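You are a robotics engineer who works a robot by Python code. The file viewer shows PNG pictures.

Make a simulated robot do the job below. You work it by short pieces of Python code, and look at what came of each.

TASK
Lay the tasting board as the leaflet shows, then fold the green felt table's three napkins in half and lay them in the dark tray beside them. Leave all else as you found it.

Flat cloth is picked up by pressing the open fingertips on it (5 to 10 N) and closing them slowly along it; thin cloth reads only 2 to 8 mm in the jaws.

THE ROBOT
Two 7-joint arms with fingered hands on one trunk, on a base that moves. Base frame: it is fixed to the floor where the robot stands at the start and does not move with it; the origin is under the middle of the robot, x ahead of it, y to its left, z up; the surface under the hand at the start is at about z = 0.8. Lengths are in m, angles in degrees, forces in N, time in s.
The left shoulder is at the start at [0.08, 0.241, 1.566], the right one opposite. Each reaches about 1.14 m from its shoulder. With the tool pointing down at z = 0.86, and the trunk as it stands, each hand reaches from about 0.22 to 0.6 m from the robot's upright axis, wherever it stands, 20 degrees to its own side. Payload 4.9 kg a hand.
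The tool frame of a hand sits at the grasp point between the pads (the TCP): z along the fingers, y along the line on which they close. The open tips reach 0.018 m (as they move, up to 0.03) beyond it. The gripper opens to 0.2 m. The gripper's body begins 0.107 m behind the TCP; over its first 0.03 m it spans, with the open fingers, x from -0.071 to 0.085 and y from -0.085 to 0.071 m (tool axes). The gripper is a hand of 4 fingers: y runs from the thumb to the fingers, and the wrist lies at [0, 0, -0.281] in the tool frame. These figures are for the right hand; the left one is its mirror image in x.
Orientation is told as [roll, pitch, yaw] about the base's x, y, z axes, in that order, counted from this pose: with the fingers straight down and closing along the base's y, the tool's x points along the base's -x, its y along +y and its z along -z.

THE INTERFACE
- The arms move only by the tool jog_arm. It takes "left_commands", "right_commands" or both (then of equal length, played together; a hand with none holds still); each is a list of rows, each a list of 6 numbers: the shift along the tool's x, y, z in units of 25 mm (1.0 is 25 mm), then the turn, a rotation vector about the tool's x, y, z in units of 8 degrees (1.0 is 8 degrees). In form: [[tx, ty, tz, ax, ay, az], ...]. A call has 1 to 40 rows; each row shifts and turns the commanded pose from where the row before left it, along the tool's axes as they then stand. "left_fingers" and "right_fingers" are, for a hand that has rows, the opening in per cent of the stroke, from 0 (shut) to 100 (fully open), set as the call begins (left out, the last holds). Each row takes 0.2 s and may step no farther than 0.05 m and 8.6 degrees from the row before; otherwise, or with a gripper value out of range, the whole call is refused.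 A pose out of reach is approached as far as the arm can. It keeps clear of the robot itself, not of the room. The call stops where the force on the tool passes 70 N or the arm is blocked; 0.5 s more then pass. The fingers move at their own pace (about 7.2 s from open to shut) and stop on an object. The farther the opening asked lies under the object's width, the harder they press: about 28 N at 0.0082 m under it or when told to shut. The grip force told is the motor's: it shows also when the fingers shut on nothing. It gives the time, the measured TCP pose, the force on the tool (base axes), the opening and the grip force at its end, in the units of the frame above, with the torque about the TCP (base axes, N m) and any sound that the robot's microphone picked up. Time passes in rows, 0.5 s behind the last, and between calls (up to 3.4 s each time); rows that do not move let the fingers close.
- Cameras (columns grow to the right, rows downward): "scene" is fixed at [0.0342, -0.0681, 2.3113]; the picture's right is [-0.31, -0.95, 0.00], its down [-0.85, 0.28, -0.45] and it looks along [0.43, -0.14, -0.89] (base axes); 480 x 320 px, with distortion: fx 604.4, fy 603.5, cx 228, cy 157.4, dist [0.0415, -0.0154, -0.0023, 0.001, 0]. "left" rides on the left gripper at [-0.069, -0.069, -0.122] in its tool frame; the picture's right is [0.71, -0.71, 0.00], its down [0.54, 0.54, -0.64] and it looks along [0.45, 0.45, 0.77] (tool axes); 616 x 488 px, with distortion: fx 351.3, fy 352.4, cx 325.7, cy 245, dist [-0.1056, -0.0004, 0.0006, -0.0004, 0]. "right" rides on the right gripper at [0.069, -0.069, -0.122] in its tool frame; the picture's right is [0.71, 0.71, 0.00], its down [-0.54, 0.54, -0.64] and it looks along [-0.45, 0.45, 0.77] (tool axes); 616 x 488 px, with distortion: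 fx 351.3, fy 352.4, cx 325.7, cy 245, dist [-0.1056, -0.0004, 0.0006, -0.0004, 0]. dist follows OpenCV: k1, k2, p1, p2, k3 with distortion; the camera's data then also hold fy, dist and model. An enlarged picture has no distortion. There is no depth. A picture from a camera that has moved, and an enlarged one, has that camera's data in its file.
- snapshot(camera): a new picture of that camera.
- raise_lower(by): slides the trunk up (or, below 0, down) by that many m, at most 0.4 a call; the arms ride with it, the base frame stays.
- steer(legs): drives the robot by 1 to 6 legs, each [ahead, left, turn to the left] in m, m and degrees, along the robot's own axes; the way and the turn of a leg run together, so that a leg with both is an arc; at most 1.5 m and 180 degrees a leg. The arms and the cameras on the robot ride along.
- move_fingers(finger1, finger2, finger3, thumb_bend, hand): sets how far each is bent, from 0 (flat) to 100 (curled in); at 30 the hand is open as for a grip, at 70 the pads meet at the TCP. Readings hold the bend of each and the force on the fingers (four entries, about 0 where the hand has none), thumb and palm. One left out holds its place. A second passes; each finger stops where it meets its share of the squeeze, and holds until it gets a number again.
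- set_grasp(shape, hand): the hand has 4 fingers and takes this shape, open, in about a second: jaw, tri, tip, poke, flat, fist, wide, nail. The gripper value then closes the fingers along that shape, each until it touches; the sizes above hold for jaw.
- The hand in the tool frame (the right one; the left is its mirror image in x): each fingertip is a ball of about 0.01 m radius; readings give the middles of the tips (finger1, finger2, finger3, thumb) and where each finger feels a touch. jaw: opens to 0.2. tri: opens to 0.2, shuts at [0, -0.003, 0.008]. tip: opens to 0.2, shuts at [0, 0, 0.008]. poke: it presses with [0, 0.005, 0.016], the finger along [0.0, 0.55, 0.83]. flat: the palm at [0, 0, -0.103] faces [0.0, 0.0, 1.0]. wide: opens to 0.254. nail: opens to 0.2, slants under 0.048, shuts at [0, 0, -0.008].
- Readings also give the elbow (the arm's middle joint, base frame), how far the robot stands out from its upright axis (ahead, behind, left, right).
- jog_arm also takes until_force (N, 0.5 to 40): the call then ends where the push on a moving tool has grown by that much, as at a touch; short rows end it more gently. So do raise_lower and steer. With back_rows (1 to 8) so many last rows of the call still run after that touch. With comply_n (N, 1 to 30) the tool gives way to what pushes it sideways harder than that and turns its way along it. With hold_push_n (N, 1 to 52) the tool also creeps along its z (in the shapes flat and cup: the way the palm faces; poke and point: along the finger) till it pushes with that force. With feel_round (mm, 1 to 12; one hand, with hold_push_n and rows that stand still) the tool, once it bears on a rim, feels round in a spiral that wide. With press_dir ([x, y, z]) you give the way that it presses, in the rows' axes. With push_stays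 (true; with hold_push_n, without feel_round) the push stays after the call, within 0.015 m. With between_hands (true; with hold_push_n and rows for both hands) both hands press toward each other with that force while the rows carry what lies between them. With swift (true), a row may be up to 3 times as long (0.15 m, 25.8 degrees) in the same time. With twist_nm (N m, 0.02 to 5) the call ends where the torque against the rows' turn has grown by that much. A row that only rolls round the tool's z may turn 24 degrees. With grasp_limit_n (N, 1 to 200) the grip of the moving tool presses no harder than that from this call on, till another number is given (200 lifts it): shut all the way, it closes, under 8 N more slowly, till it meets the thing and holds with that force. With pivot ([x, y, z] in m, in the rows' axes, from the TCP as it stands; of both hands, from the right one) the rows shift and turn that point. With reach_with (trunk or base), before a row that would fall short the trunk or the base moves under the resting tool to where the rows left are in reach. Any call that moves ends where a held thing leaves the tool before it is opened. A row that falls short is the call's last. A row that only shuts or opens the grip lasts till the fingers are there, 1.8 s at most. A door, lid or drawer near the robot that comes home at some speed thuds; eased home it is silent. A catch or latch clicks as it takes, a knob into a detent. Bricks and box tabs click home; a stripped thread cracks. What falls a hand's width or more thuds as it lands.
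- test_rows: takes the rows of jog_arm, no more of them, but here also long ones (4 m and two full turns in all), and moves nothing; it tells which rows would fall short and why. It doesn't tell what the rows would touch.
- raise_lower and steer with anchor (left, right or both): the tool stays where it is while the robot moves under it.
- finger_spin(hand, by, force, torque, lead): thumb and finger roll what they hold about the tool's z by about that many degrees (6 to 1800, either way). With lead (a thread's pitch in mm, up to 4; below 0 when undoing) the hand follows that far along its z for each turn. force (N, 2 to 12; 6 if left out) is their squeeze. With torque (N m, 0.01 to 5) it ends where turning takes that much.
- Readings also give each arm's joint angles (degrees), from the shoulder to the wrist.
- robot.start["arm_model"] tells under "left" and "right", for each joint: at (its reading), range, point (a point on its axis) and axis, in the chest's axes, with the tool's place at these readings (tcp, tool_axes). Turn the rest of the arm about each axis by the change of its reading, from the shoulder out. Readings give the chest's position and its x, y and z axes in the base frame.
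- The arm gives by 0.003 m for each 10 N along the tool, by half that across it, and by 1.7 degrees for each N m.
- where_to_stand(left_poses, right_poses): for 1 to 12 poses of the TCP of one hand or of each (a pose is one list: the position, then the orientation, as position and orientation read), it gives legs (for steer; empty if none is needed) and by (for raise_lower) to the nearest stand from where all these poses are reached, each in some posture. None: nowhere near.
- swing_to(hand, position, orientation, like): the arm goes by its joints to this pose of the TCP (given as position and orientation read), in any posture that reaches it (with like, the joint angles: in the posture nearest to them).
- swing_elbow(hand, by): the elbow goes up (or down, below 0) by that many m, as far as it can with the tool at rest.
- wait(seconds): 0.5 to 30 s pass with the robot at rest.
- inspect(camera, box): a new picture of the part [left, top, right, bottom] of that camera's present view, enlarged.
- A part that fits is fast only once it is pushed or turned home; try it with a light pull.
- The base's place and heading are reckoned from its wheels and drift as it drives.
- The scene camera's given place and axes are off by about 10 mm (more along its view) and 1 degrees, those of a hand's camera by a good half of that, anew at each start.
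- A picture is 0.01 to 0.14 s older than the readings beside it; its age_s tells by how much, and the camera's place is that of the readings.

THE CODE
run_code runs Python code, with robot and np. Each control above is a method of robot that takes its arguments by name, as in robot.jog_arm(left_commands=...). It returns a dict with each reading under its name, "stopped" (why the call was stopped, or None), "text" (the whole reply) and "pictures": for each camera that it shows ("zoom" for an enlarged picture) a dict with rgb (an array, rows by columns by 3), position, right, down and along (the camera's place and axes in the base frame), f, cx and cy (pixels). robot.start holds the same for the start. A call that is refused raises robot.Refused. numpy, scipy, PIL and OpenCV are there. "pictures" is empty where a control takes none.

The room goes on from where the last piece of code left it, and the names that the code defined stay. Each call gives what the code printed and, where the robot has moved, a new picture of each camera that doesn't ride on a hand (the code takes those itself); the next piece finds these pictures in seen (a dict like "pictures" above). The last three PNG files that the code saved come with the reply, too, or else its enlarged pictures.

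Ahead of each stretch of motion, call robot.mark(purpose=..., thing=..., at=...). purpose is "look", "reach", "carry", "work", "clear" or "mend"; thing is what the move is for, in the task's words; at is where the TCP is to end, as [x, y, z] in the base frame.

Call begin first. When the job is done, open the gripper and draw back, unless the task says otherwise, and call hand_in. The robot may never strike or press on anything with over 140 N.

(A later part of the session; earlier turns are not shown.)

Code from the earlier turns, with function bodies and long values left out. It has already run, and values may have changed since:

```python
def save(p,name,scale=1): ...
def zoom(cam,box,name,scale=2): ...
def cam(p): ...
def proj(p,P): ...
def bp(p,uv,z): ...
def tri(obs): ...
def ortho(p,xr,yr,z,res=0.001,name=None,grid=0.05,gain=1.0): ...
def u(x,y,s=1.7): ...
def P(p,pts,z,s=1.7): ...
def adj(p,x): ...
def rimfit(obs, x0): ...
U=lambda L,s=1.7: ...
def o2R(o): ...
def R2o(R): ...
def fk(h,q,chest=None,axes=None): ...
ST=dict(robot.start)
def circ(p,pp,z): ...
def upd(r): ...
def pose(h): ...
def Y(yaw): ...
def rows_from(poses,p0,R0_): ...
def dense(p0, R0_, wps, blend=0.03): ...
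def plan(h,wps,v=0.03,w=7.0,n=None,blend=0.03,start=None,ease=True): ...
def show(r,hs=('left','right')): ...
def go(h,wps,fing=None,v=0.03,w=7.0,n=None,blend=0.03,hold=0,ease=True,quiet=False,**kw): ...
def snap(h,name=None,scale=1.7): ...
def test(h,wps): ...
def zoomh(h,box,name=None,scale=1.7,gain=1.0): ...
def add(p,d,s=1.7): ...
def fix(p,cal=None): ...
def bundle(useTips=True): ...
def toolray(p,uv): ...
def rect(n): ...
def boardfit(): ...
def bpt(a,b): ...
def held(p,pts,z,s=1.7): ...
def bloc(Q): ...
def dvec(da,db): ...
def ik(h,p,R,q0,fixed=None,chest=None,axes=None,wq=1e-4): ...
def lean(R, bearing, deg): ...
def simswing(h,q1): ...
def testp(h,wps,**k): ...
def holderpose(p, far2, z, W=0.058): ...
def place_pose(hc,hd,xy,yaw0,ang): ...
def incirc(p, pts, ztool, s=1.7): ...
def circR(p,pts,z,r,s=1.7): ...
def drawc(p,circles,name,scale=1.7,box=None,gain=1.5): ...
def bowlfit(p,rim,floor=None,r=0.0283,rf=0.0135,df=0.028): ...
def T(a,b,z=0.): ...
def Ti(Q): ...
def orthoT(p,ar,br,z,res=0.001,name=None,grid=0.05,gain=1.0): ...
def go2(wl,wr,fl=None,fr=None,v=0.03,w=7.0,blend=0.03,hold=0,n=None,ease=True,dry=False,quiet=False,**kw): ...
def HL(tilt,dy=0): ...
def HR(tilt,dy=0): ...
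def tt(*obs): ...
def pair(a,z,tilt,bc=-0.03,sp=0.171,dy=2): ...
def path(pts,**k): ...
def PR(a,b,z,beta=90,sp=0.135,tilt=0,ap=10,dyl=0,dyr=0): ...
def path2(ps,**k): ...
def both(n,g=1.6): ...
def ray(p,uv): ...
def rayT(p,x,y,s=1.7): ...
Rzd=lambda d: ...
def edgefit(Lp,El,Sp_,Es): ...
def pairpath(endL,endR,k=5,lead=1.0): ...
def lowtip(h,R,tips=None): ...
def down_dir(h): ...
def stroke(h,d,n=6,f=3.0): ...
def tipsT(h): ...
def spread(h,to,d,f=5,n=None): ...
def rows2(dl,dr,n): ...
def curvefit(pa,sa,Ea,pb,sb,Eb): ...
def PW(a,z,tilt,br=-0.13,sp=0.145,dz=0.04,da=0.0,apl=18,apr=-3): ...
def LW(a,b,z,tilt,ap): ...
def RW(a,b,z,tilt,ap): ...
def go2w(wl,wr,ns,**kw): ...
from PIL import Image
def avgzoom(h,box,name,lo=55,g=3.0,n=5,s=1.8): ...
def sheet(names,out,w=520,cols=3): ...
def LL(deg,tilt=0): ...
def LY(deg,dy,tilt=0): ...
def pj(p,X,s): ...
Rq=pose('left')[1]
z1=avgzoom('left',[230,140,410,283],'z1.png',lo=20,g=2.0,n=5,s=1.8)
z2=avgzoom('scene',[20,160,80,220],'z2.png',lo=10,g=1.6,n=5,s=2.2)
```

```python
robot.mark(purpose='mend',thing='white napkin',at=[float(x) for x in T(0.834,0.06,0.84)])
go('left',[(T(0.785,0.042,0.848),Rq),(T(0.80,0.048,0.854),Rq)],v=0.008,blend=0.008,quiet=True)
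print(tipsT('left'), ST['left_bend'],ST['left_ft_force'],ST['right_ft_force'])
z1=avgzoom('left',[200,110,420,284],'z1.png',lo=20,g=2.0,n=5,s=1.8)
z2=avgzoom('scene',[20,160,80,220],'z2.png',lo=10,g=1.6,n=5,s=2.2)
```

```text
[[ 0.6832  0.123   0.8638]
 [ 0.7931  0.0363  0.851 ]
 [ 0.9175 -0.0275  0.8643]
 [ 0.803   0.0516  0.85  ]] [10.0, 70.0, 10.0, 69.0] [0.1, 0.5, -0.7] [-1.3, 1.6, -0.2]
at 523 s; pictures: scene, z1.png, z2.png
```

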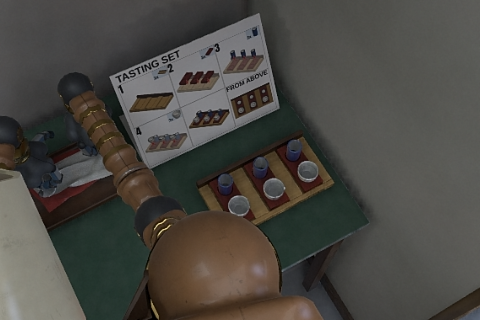

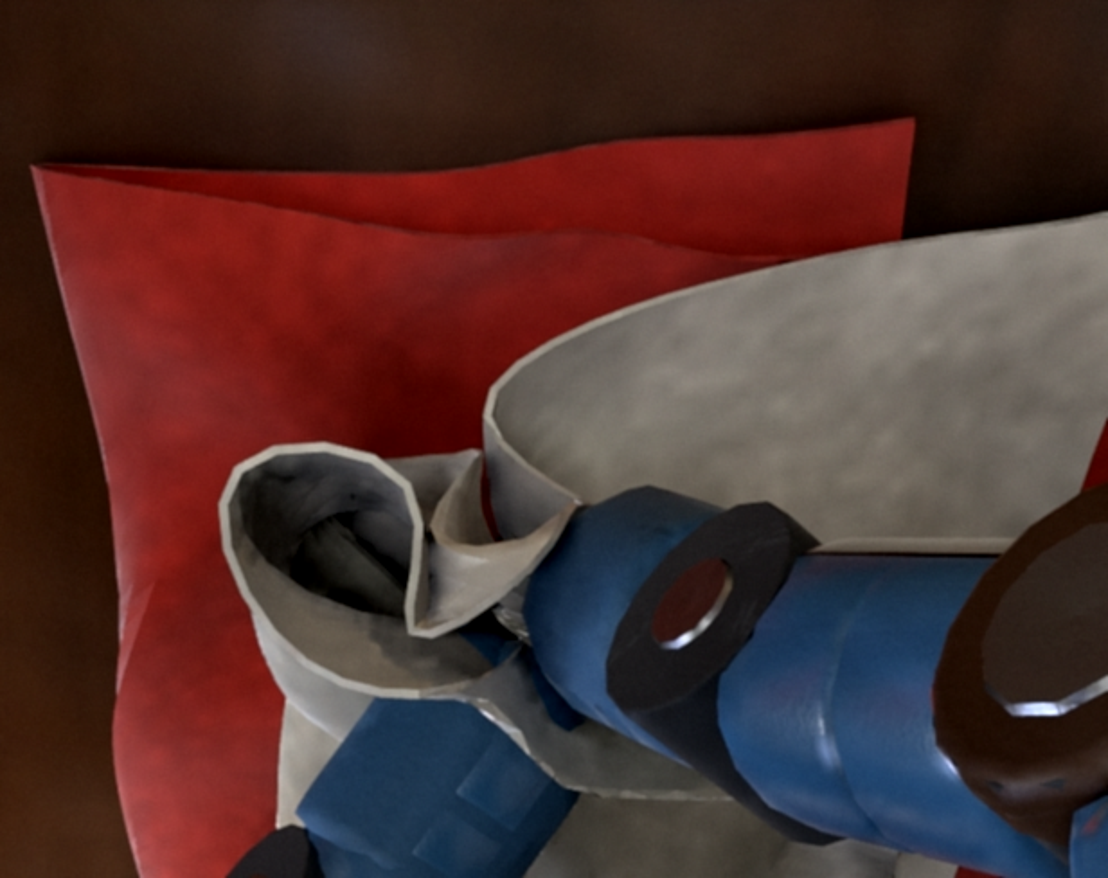

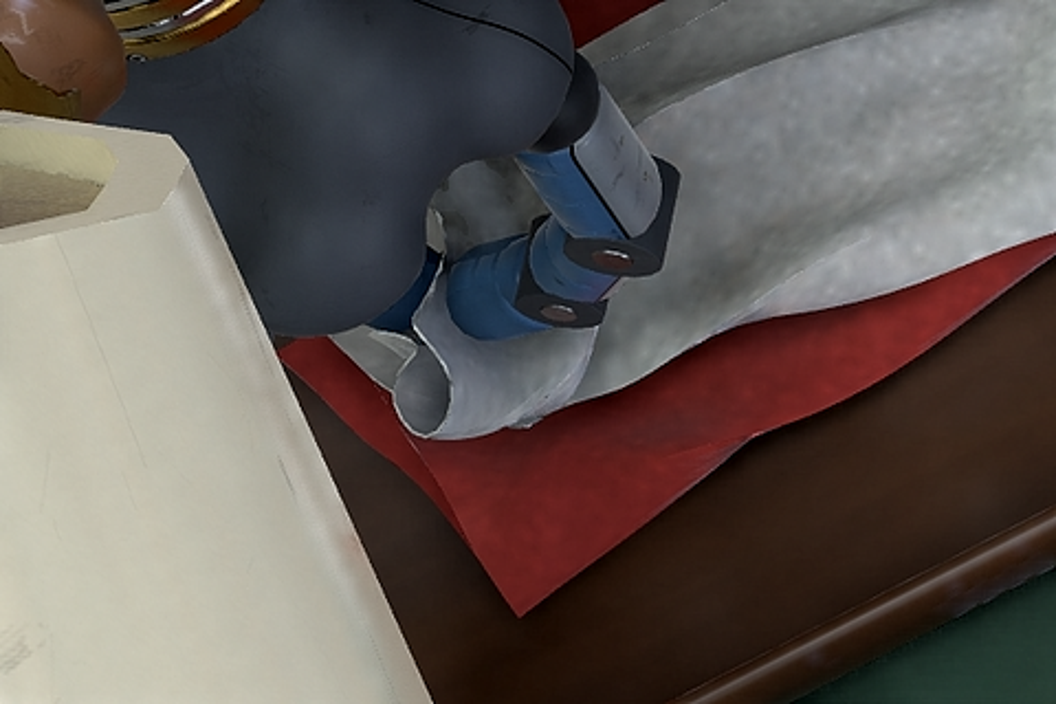

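```python
import os,time
fs=sorted([(os.path.getmtime(f),f) for f in os.listdir('.') if f.endswith('.png')])
print(os.getcwd(),len(fs)); print([f for t,f in fs])
pics=[(k,v.get('hand'),None if 'tcp' not in v else Ti(v['tcp'][0]).round(3).tolist()) for k,v in globals().items() if isinstance(v,dict) and 'rgb' in v]
print(len(pics)); print(pics)
```

```text
536, -0.375, 0.84]]), ('Rcf', 'right', [[0.317, -0.495, 0.962]]), ('R20', 'right', [[0.67, -0.276, 0.904]]), ('R21', 'right', [[0.674, -0.278, 0.852]]), ('R22', 'right', [[0.567, -0.376, 0.898]]), ('R22a', 'right', [[0.567, -0.376, 0.898]]), ('R23a', 'right', [[0.568, -0.375, 0.877]]), ('R24', 'right', [[0.676, -0.414, 0.895]]), ('R25a', 'right', [[0.566, -0.48, 0.898]]), ('R26a', 'right', [[0.568, -0.481, 0.877]]), ('R27', 'right', [[0.361, -0.533, 0.895]]), ('R28a', 'right', [[0.567, -0.583, 0.898]]), ('R29', 'right', [[0.67, -0.519, 0.885]]), ('R30', 'right', [[0.673, -0.52, 0.837]]), ('R31', 'right', [[0.673, -0.521, 0.837]]), ('R31a', 'right', [[0.673, -0.521, 0.837]]), ('R32a', 'right', [[0.496, -0.482, 0.886]]), ('R33a', 'right', [[0.498, -0.481, 0.862]]), ('R34', 'right', [[0.645, -0.105, 0.85]]), ('R35a', 'right', [[0.498, -0.585, 0.885]]), ('R36', 'right', [[0.635, -0.116, 0.882]]), ('R36t', 'right', [[0.635, -0.116, 0.882]]), ('R37a', 'right', [[0.497, -0.374, 0.884]]), ('R38', 'right', [[0.471, -0.206, 0.96]]), ('S3', 'scene', None), ('L3', 'left', [[0.495, 0.218, 1.0]]), ('L3a', 'left', [[0.495, 0.218, 1.0]]), ('S4', 'scene', None), ('R38a', 'right', [[0.471, -0.206, 0.96]]), ('S4a', 'scene', None), ('pr', 'right', [[0.852, -0.129, 0.83]]), ('L4', 'left', [[0.48, 0.091, 0.89]]), ('R39', 'right', [[0.468, -0.107, 0.89]]), ('R40', 'right', [[0.468, -0.107, 0.89]]), ('L5', 'left', [[0.478, 0.089, 0.826]]), ('R41',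 'right', [[0.468, -0.106, 0.826]]), ('L6', 'left', [[0.48, 0.089, 0.819]]), ('R42', 'right', [[0.469, -0.105, 0.821]]), ('L7', 'left', [[0.478, 0.09, 0.832]]), ('R43', 'right', [[0.467, -0.106, 0.833]]), ('L8', 'left', [[0.478, 0.084, 0.862]]), ('R44', 'right', [[0.468, -0.098, 0.862]]), ('L9', 'left', [[0.483, 0.076, 0.818]]), ('R45', 'right', [[0.463, -0.094, 0.814]]), ('L10', 'left', [[0.483, 0.078, 0.848]]), ('R46', 'right', [[0.464, -0.094, 0.844]]), ('L11', 'left', [[0.62, 0.06, 0.97]]), ('R47', 'right', [[0.619, -0.111, 0.969]]), ('S5', 'scene', None), ('L12', 'left', [[0.93, 0.058, 0.909]]), ('R48', 'right', [[0.931, -0.113, 0.908]]), ('S6', 'scene', None), ('L13', 'left', [[0.799, 0.05, 0.85]]), ('R49', 'right', [[0.8, -0.122, 0.849]]), ('S7', 'scene', None), ('S8', 'scene', None), ('L14', 'left', [[0.77, 0.045, 0.827]]), ('R50', 'right', [[0.772, -0.125, 0.828]]), ('L15', 'left', [[0.74, 0.045, 0.929]]), ('R51', 'right', [[0.738, -0.125, 0.928]]), ('L15a', 'left', [[0.74, 0.045, 0.929]]), ('R51a', 'right', [[0.738, -0.125, 0.928]]), ('S9', 'scene', None), ('L16', 'left', [[0.82, 0.274, 0.929]]), ('R52', 'right', [[0.847, 0.107, 0.928]]), ('S10', 'scene', None), ('R53', 'right', [[0.843, 0.045, 0.831]]), ('R54', 'right', [[0.843, 0.039, 0.827]]), ('R55', 'right', [[0.842, 0.04, 0.856]]), ('L17', 'left', [[0.819, 0.272, 0.929]]), ('zr', 'right', [[0.799, -0.121, 0.882]]), ('zl', 'left', [[0.783, 0.026, 0.842]]), ('zs2', 'scene', None), ('L24', 'left', [[0.84, -0.023, 0.879]]), ('L24z', 'left', [[0.84, -0.023, 0.879]]), ('L25', 'left', [[0.828, -0.028, 0.825]]), ('L25z', 'left', [[0.828, -0.028, 0.825]]), ('L26z', 'left', [[0.821, -0.029, 0.825]]), ('L27', 'left', [[0.82, -0.028, 0.828]]), ('L28', 'left', [[0.819, -0.028, 0.848]]), ('R28', 'right', [[0.7, -0.111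, 0.865]]), ('L29', 'left', [[0.82, -0.029, 0.858]]), ('L29z', 'left', [[0.82, -0.029, 0.858]]), ('L30', 'left', [[0.808, -0.033, 0.825]]), ('L30z', 'left', [[0.808, -0.033, 0.825]]), ('L31', 'left', [[0.808, -0.033, 0.825]]), ('L32', 'left', [[0.807, -0.032, 0.874]]), ('R32', 'right', [[0.7, -0.111, 0.865]]), ('L33', 'left', [[0.82, 0.033, 1.046]]), ('R33', 'right', [[0.82, -0.103, 1.045]]), ('S33', 'scene', None), ('S33z', 'scene', None), ('L33z', 'left', [[0.82, 0.033, 1.046]]), ('R33z', 'right', [[0.82, -0.103, 1.045]]), ('L34', 'left', [[0.644, 0.034, 0.85]]), ('S34', 'scene', None), ('S34z', 'scene', None), ('L34z', 'left', [[0.644, 0.034, 0.85]]), ('R34z', 'right', [[0.645, -0.105, 0.85]]), ('L35', 'left', [[0.49, 0.036, 0.84]]), ('R35', 'right', [[0.491, -0.105, 0.84]]), ('S35', 'scene', None), ('L36', 'left', [[0.585, 0.039, 0.915]]), ('R36_', 'right', [[0.491, -0.106, 0.84]]), ('S36', 'scene', None), ('L36a', 'left', [[0.585, 0.039, 0.915]]), ('L36b', 'left', [[0.585, 0.039, 0.915]]), ('S36z', 'scene', None), ('L37', 'left', [[0.7, 0.301, 0.96]]), ('R37', 'right', [[0.72, 0.019, 1.129]]), ('S37', 'scene', None), ('L38', 'left', [[0.71, 0.289, 0.95]]), ('L38z', 'left', [[0.71, 0.289, 0.95]]), ('R38z', 'right', [[0.72, 0.019, 1.13]]), ('L39', 'left', [[0.611, 0.08, 1.017]]), ('R39_', 'right', [[0.739, -0.041, 1.13]]), ('S39', 'scene', None), ('S39z', 'scene', None), ('L39z', 'left', [[0.611, 0.08, 1.017]]), ('L40', 'left', [[0.666, -0.006, 1.01]]), ('S40', 'scene', None), ('L41', 'left', [[0.676, -0.043, 0.985]]), ('S41', 'scene', None), ('L42', 'left', [[0.686, -0.024, 0.982]]), ('S42', 'scene', None), ('L43', 'left', [[0.69, -0.042, 0.978]]), ('L44', 'left', [[0.69, -0.042, 0.979]]), ('S44', 'scene', None), ('L45', 'left', [[0.69, -0.042, 0.979]]), ('S45', 'scene',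 None), ('L46', 'left', [[0.677, -0.018, 0.991]]), ('S46', 'scene', None), ('L47', 'left', [[0.676, -0.012, 1.0]]), ('S47', 'scene', None), ('L48', 'left', [[0.8, 0.052, 1.06]]), ('R48_', 'right', [[0.8, -0.112, 1.06]]), ('S48', 'scene', None), ('S48z', 'scene', None), ('L48z', 'left', [[0.8, 0.052, 1.06]]), ('R48z', 'right', [[0.8, -0.112, 1.06]]), ('L49', 'left', [[0.753, 0.061, 0.89]]), ('R49_', 'right', [[0.752, -0.107, 0.89]]), ('S49', 'scene', None), ('R49z', 'right', [[0.752, -0.107, 0.89]]), ('L49z', 'left', [[0.753, 0.061, 0.89]]), ('L50', 'left', [[0.809, 0.062, 0.841]]), ('R50_', 'right', [[0.809, -0.11, 0.84]]), ('S50', 'scene', None), ('L51', 'left', [[0.809, 0.062, 0.841]]), ('R51_', 'right', [[0.812, -0.111, 0.826]]), ('S51', 'scene', None), ('L52', 'left', [[0.872, 0.071, 0.9]]), ('R52_', 'right', [[0.825, -0.115, 0.898]]), ('S52', 'scene', None), ('R52z', 'right', [[0.825, -0.115, 0.898]]), ('L53', 'left', [[0.872, 0.072, 0.9]]), ('R53_', 'right', [[0.808, -0.115, 0.849]]), ('R54_', 'right', [[0.805, -0.113, 0.831]]), ('L55', 'left', [[0.872, 0.072, 0.9]]), ('R55_', 'right', [[0.822, -0.125, 0.831]]), ('L56', 'left', [[0.872, 0.072, 0.9]]), ('R56_', 'right', [[0.805, -0.1, 0.867]]), ('R57', 'right', [[0.798, -0.098, 0.828]]), ('L58', 'left', [[0.872, 0.072, 0.9]]), ('R58', 'right', [[0.795, -0.075, 0.827]]), ('L59', 'left', [[0.872, 0.072, 0.9]]), ('R59', 'right', [[0.799, -0.099, 0.897]]), ('S59', 'scene', None), ('L60', 'left', [[0.821, 0.085, 0.908]]), ('R60', 'right', [[0.72, -0.091, 0.919]]), ('S60', 'scene', None), ('L61', 'left', [[0.799, 0.1, 0.908]]), ('L62', 'left', [[0.574, 0.381, 0.875]]), ('R62', 'right', [[0.571, 0.202, 0.876]]), ('S62', 'scene', None), ('L63', 'left', [[0.567, 0.38, 0.819]]), ('R63', 'right', [[0.571, 0.203, 0.819]]), ('L64',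 'left', [[0.568, 0.379, 0.866]]), ('R64', 'right', [[0.572, 0.204, 0.864]]), ('L65', 'left', [[0.56, 0.368, 0.868]]), ('R65', 'right', [[0.571, 0.204, 0.84]]), ('L65z', 'left', [[0.56, 0.368, 0.868]]), ('L66', 'left', [[0.563, 0.359, 0.82]]), ('L67', 'left', [[0.567, 0.362, 0.862]]), ('R67', 'right', [[0.567, 0.213, 0.865]]), ('L68', 'left', [[0.85, 0.05, 1.075]]), ('R68', 'right', [[0.849, -0.1, 1.076]]), ('S68', 'scene', None), ('L68z', 'left', [[0.85, 0.05, 1.075]]), ('R68z', 'right', [[0.849, -0.1, 1.076]]), ('S68z', 'scene', None), ('L69', 'left', [[0.75, 0.015, 0.892]]), ('R69', 'right', [[0.75, -0.13, 0.932]]), ('S69', 'scene', None), ('L69z', 'left', [[0.75, 0.015, 0.892]]), ('R69z', 'right', [[0.75, -0.13, 0.932]]), ('L70', 'left', [[0.783, 0.026, 0.842]]), ('R70', 'right', [[0.827, -0.115, 0.84]]), ('S70', 'scene', None), ('old', 'right', [[0.83, -0.124, 0.936]]), ('s1', 'scene', None), ('zA', 'left', [[0.765, 0.018, 0.929]]), ('sA', 'scene', None), ('zB', 'left', [[0.801, 0.048, 0.89]]), ('l2', 'left', [[0.802, 0.023, 0.868]]), ('s2', 'scene', None), ('sc_', 'scene', None), ('l0', 'left', [[0.806, 0.083, 0.839]])]
at 523 s; pictures: none, as the robot has not moved
```

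```python
def mont(names,fn,cols=2,g=1.4,w=616,h=488):
    ims=[]
    for nme in names:
        p=globals()[nme] if isinstance(nme,str) else nme
        im=Image.fromarray(np.clip(p['rgb'].astype(float)*g,0,255).astype('uint8')).resize((w,h))
        from PIL import ImageDraw
        ImageDraw.Draw(im).text((5,5),nme if isinstance(nme,str) else '',fill=(255,255,0))
        ims.append(im)
    rows=(len(ims)+cols-1)//cols
    M=Image.new('RGB',(w*cols,h*rows))
    for i,im in enumerate(ims): M.paste(im,((i%cols)*w,(i//cols)*h))
    M.save(fn)
mont(['L4','R39','L8','R44','L10','R46'],'m1.png')
mont(['L11','R47','L12','R48','L13','R49'],'m2.png')
mont(['L14','R50','L15','R51','S9','S10'],'m3.png')
```

```text
at 523 s; pictures: m1.png, m2.png, m3.png
```

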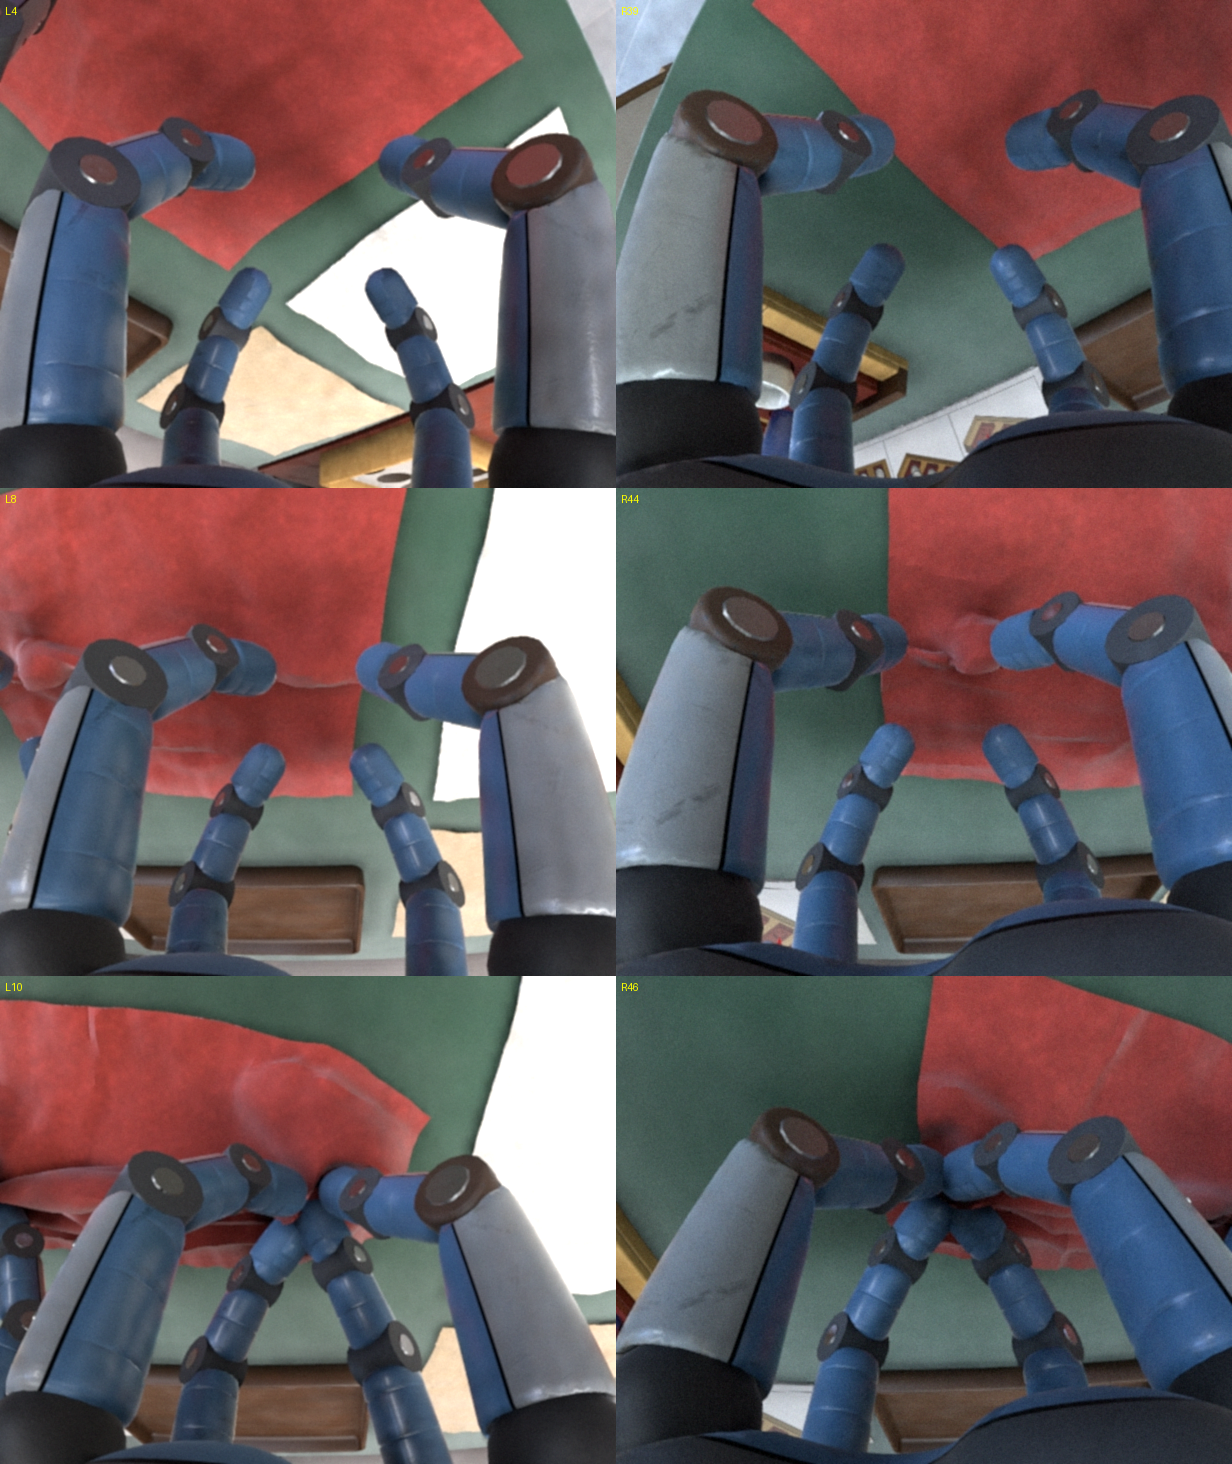

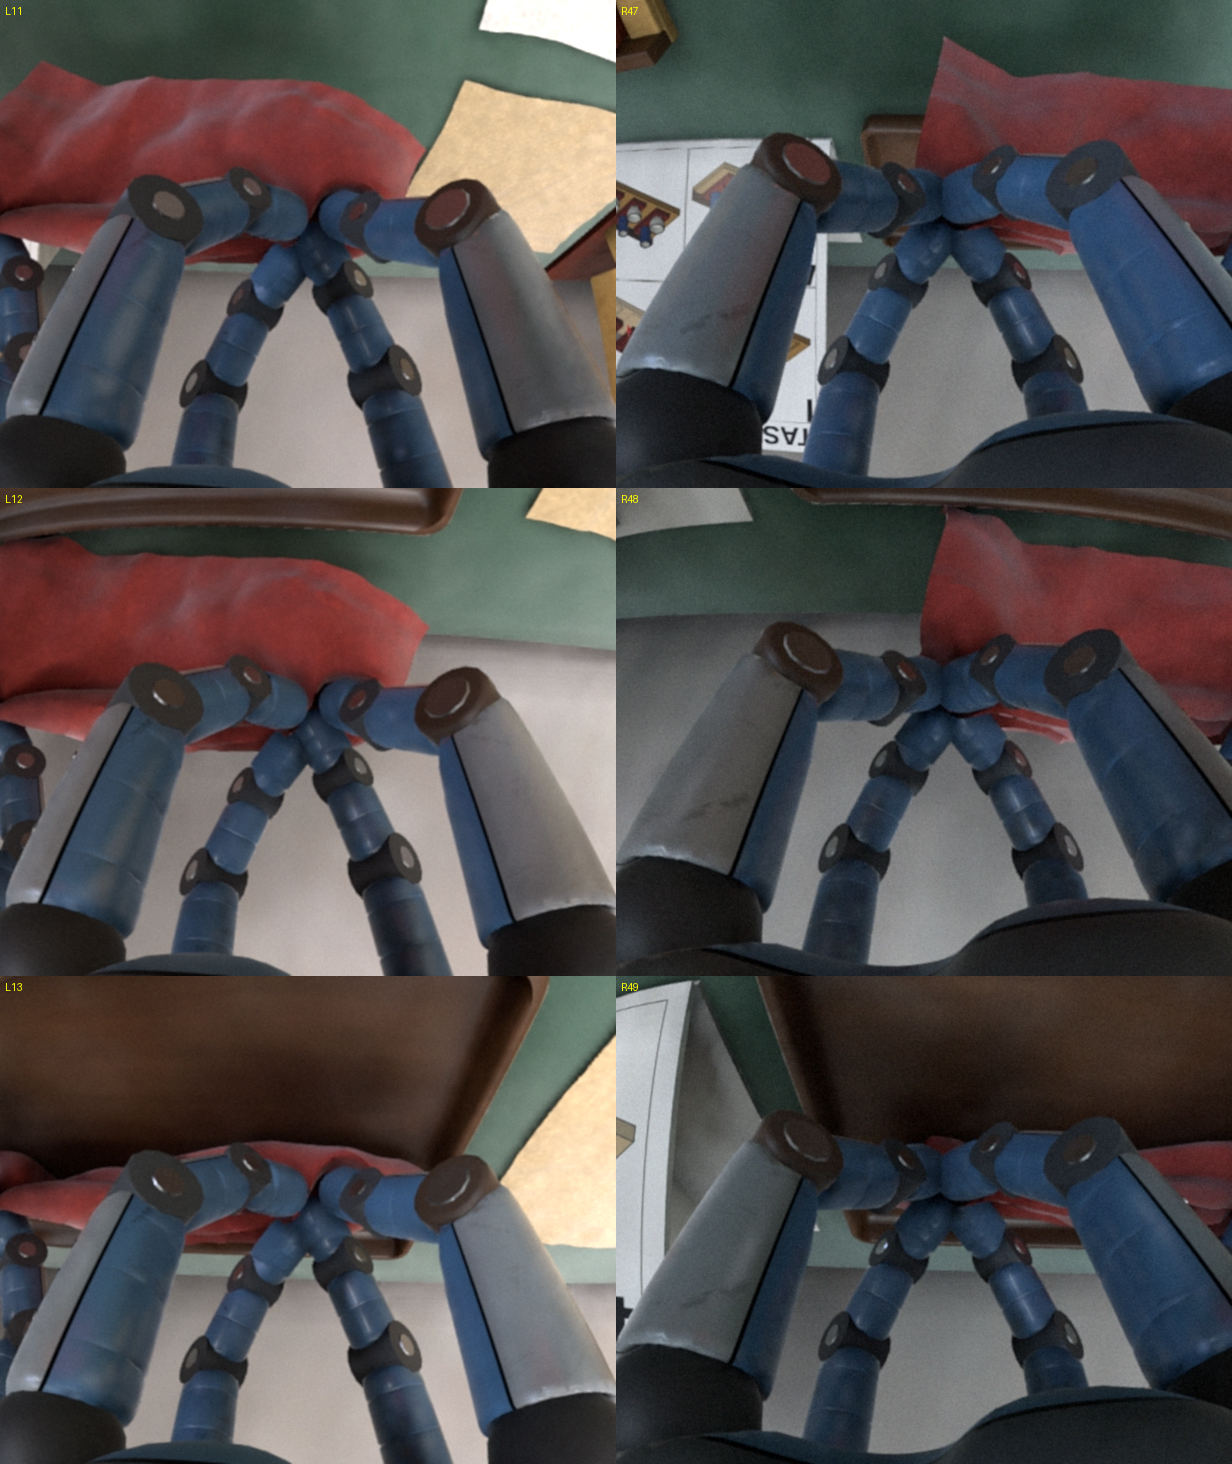

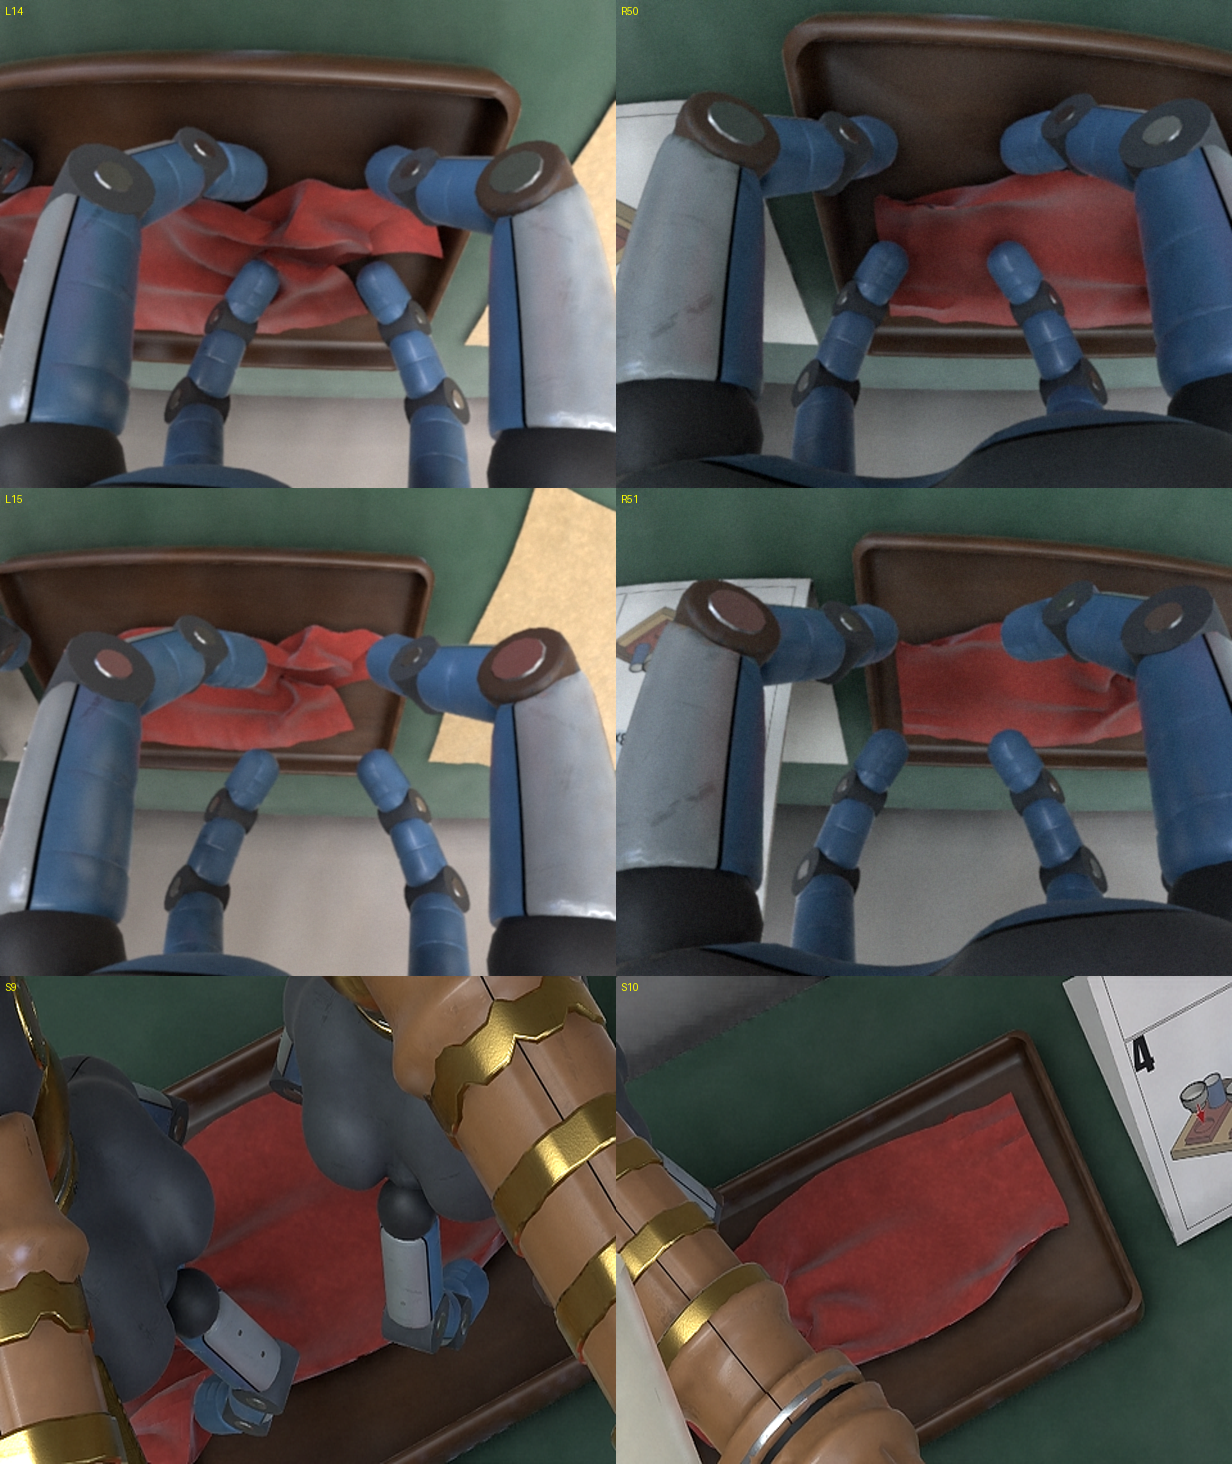

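```python
robot.mark(purpose='mend',thing='white napkin',at=[float(x) for x in T(0.752,0.036,0.838)])
go('left',[(T(0.765,0.042,0.850),Rq),(T(0.752,0.036,0.840),Rq)],v=0.010,blend=0.01,quiet=True)
print(tipsT('left'), ST['left_bend'],ST['left_ft_force'],ST['right_ft_force'])
z1=avgzoom('left',[200,70,480,292],'z1.png',lo=20,g=2.0,n=5,s=1.8)
z2=avgzoom('scene',[20,160,90,230],'z2.png',lo=10,g=1.6,n=5,s=2.2)
```

```text
[[ 0.6339  0.1113  0.8485]
 [ 0.7438  0.0247  0.8357]
 [ 0.8682 -0.0392  0.849 ]
 [ 0.7537  0.04    0.8347]] [10.0, 70.0, 10.0, 69.0] [1.6, 0.2, 0.3] [-1.4, 1.7, -0.2]
at 525 s; pictures: scene, z1.png, z2.png
```

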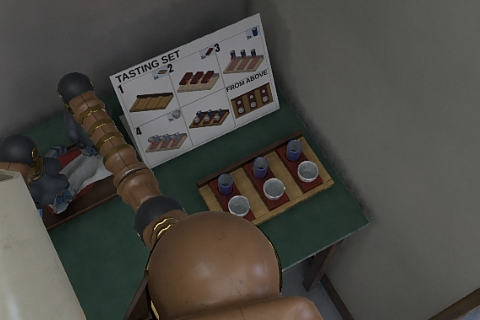

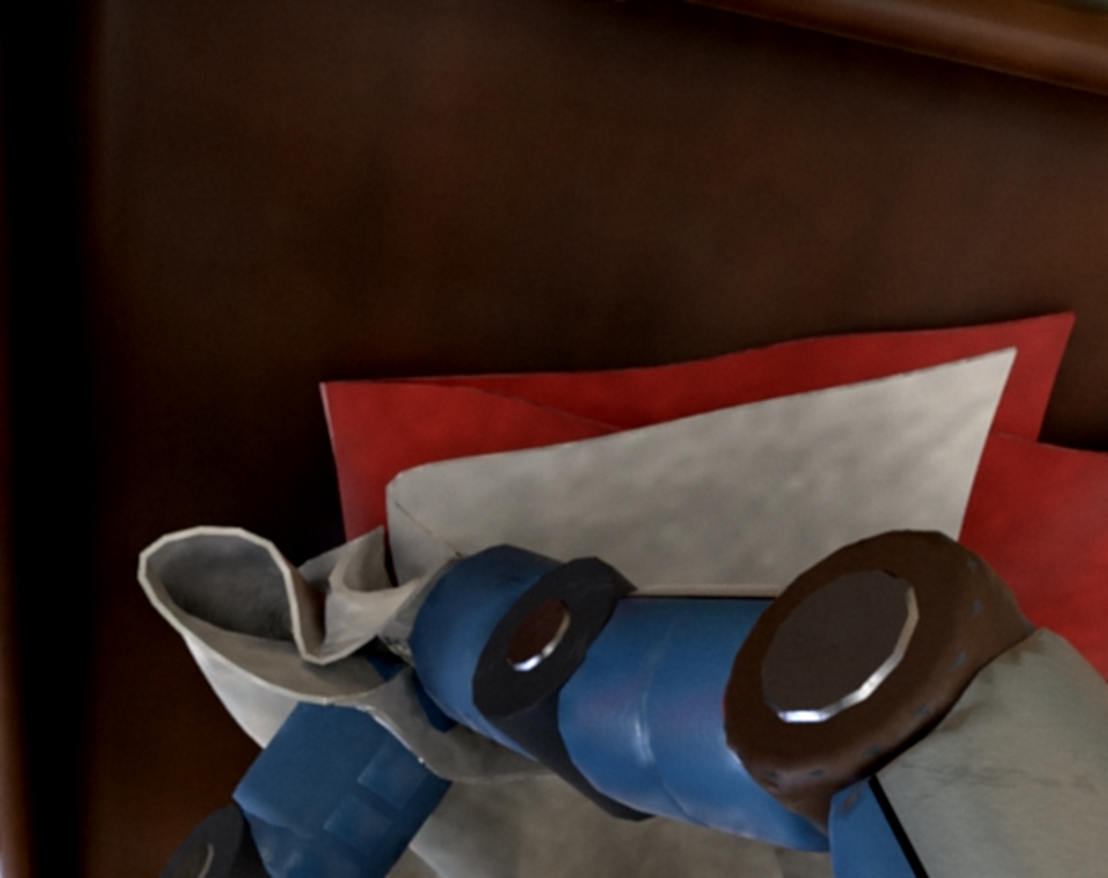

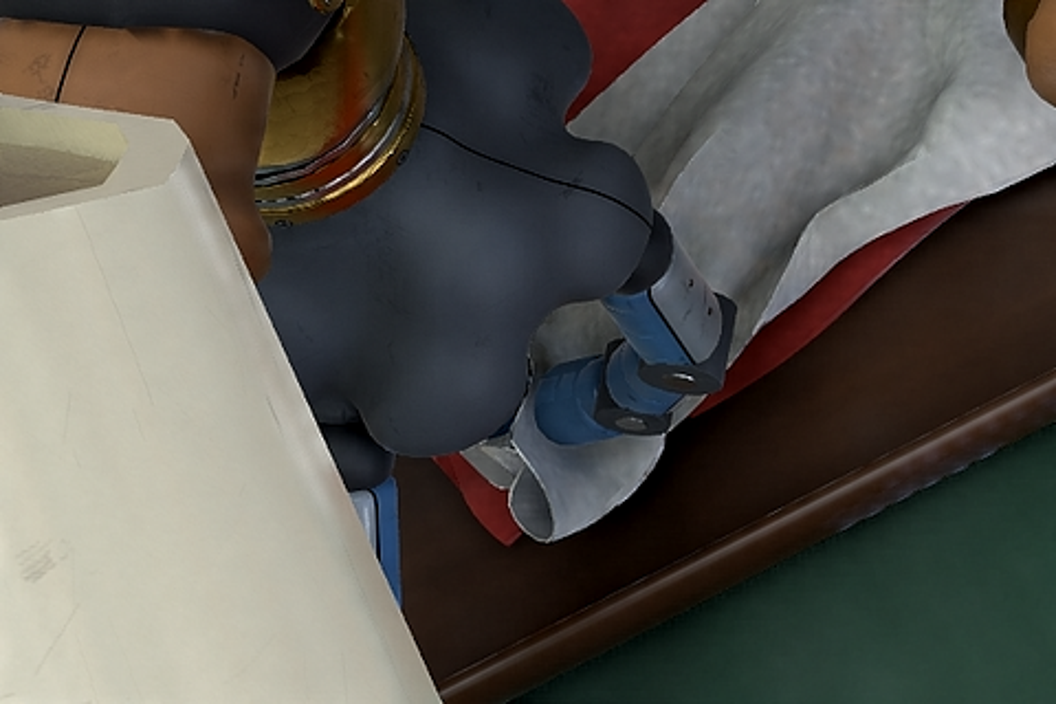

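```python
robot.mark(purpose='mend',thing='white napkin',at=[float(x) for x in T(0.80,0.052,0.838)])
go('left',[(T(0.78,0.046,0.841),Rq),(T(0.801,0.052,0.838),Rq)],v=0.010,blend=0.01,quiet=True)
z0=avgzoom('left',[200,70,480,292],'z0.png',lo=20,g=2.0,n=3,s=1.8)
r=upd(robot.move_fingers(finger2=62,thumb_bend=62,hand='left'))
print(tipsT('left'), ST['left_bend'],ST['left_ft_force'],ST['right_ft_force'])
z1=avgzoom('left',[200,70,480,292],'z1.png',lo=20,g=2.0,n=5,s=1.8)
z2=avgzoom('scene',[20,150,90,220],'z2.png',lo=10,g=1.6,n=5,s=2.2)
```

```text
[[ 0.6848  0.1274  0.847 ]
 [ 0.7858  0.0265  0.8302]
 [ 0.9191 -0.0232  0.8475]
 [ 0.8174  0.0771  0.8299]] [10.0, 62.0, 10.0, 62.0] [0.2, 0.2, -0.5] [-1.1, 1.6, -0.2]
at 529 s; pictures: scene, z0.png, z1.png, z2.png
```

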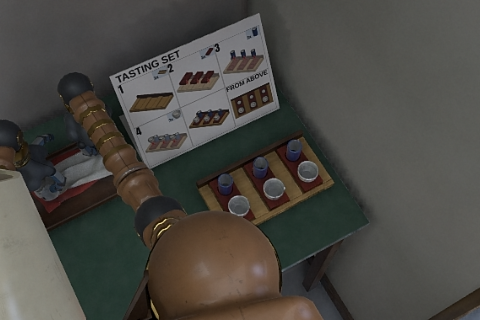

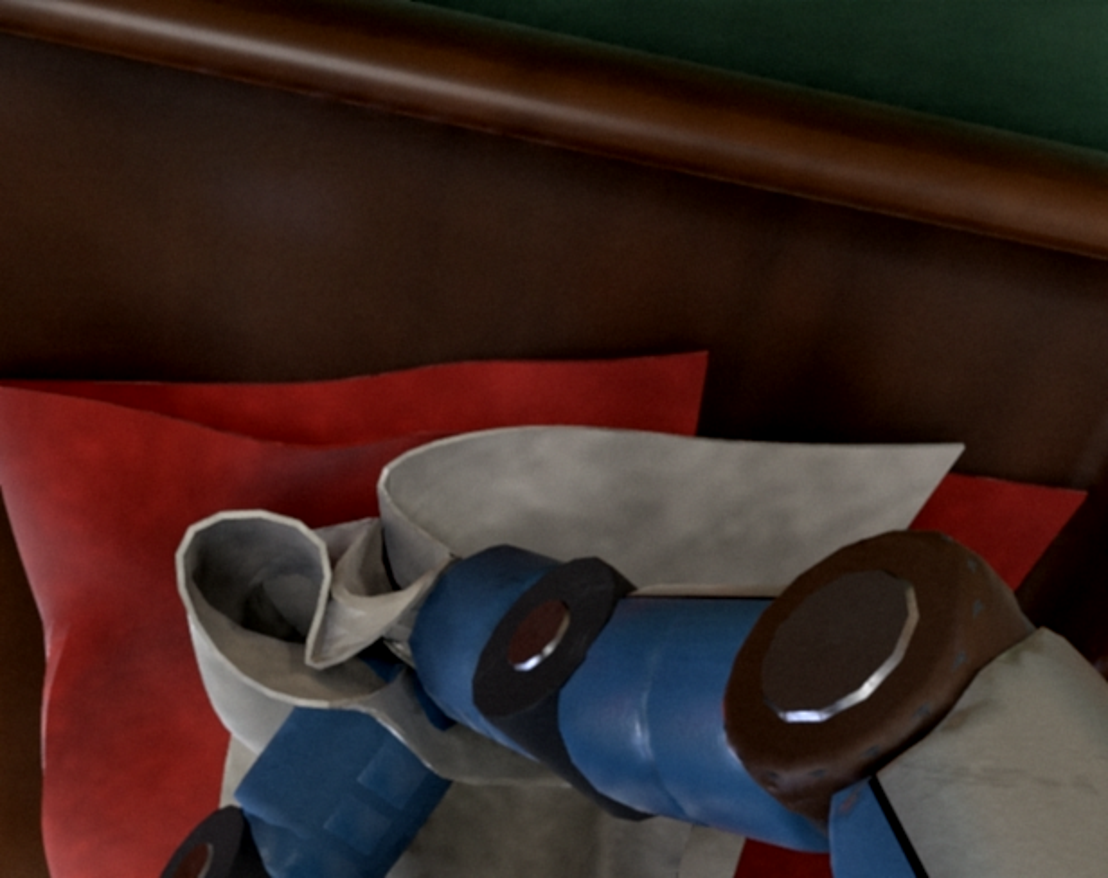

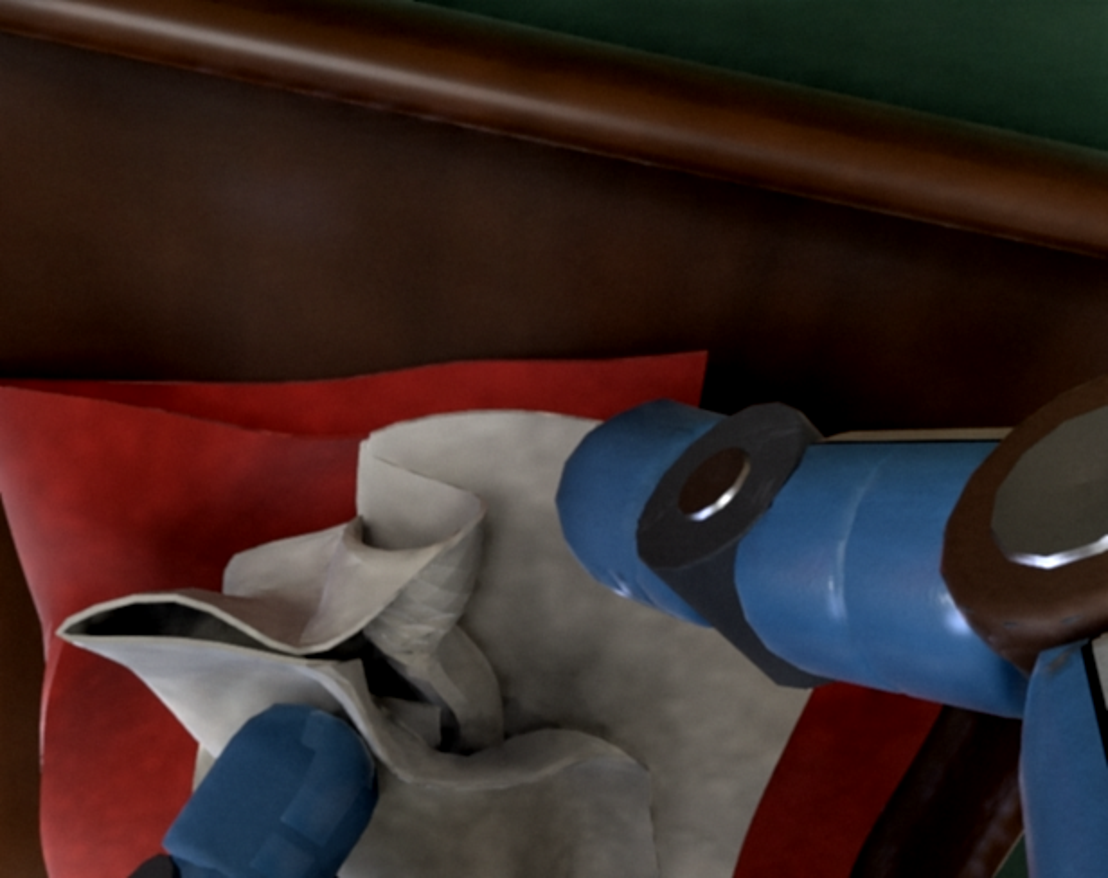

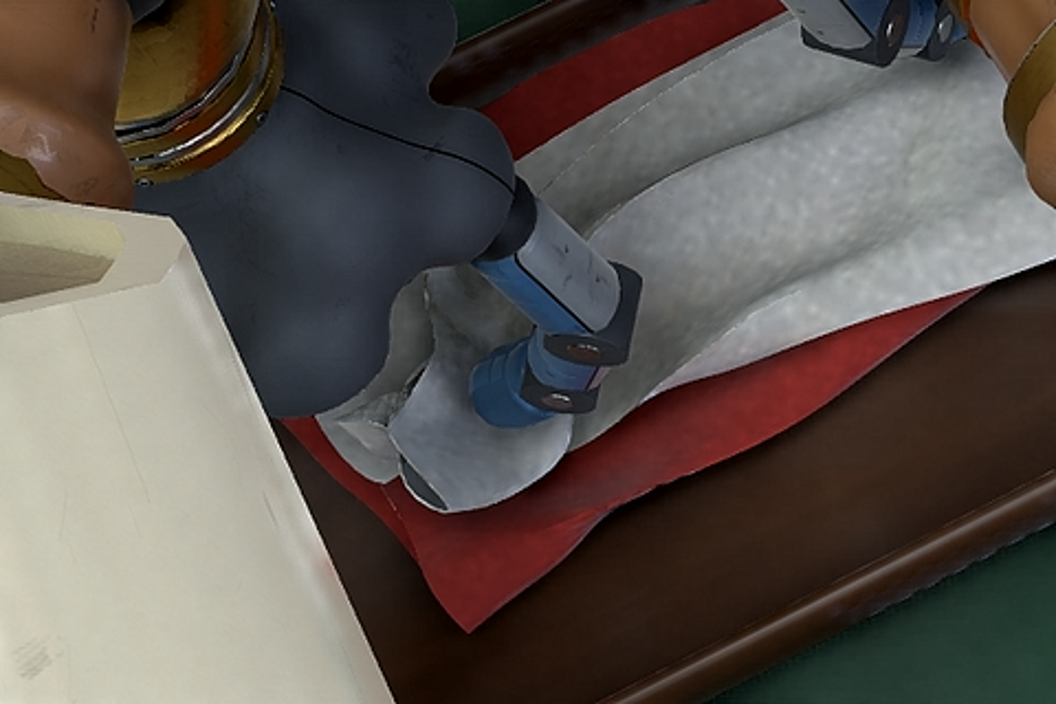

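```python
print(Ti(P(fix(z1),[(485,505),(440,640),(500,720)],0.822,1.8)))
Rb=lean(HL(0,-65),10.2-20,4)
robot.mark(purpose='mend',thing='white napkin',at=[float(x) for x in T(0.83,0.046,0.83)])
go('left',[(T(0.803,0.052,0.868),Rq),(T(0.829,0.047,0.872),Rb)],v=0.015,blend=0.012,quiet=True)
r=upd(robot.move_fingers(finger1=67,finger3=69,finger2=10,thumb_bend=10,hand='left'))
print(ST['left_bend'])
if ST['left_bend'][0]<64: r=upd(robot.wait(seconds=1.0))
print(tipsT('left'), ST['left_bend'],ST['left_ft_force'],ST['right_ft_force'])
pl=snap('left','l.png')
z1=avgzoom('left',[180,90,440,296],'z1.png',lo=20,g=2.0,n=5,s=1.8)
z2=avgzoom('scene',[20,150,90,220],'z2.png',lo=10,g=1.6,n=5,s=2.2)
```

```text
[[0.8007 0.0707 0.822 ]
 [0.7994 0.0495 0.822 ]
 [0.8099 0.0378 0.822 ]]
[37.0, 42.0, 37.0, 35.0]
[[ 0.7817  0.0639  0.8534]
 [ 0.7852 -0.0729  0.8737]
 [ 0.8843  0.0276  0.8594]
 [ 0.8769  0.1814  0.8836]] [52.0, 19.0, 50.0, 10.0] [0.3, 1.0, -1.1] [-0.8, 0.9, -0.1]
at 532 s; pictures: scene, l.png, z1.png, z2.png
```

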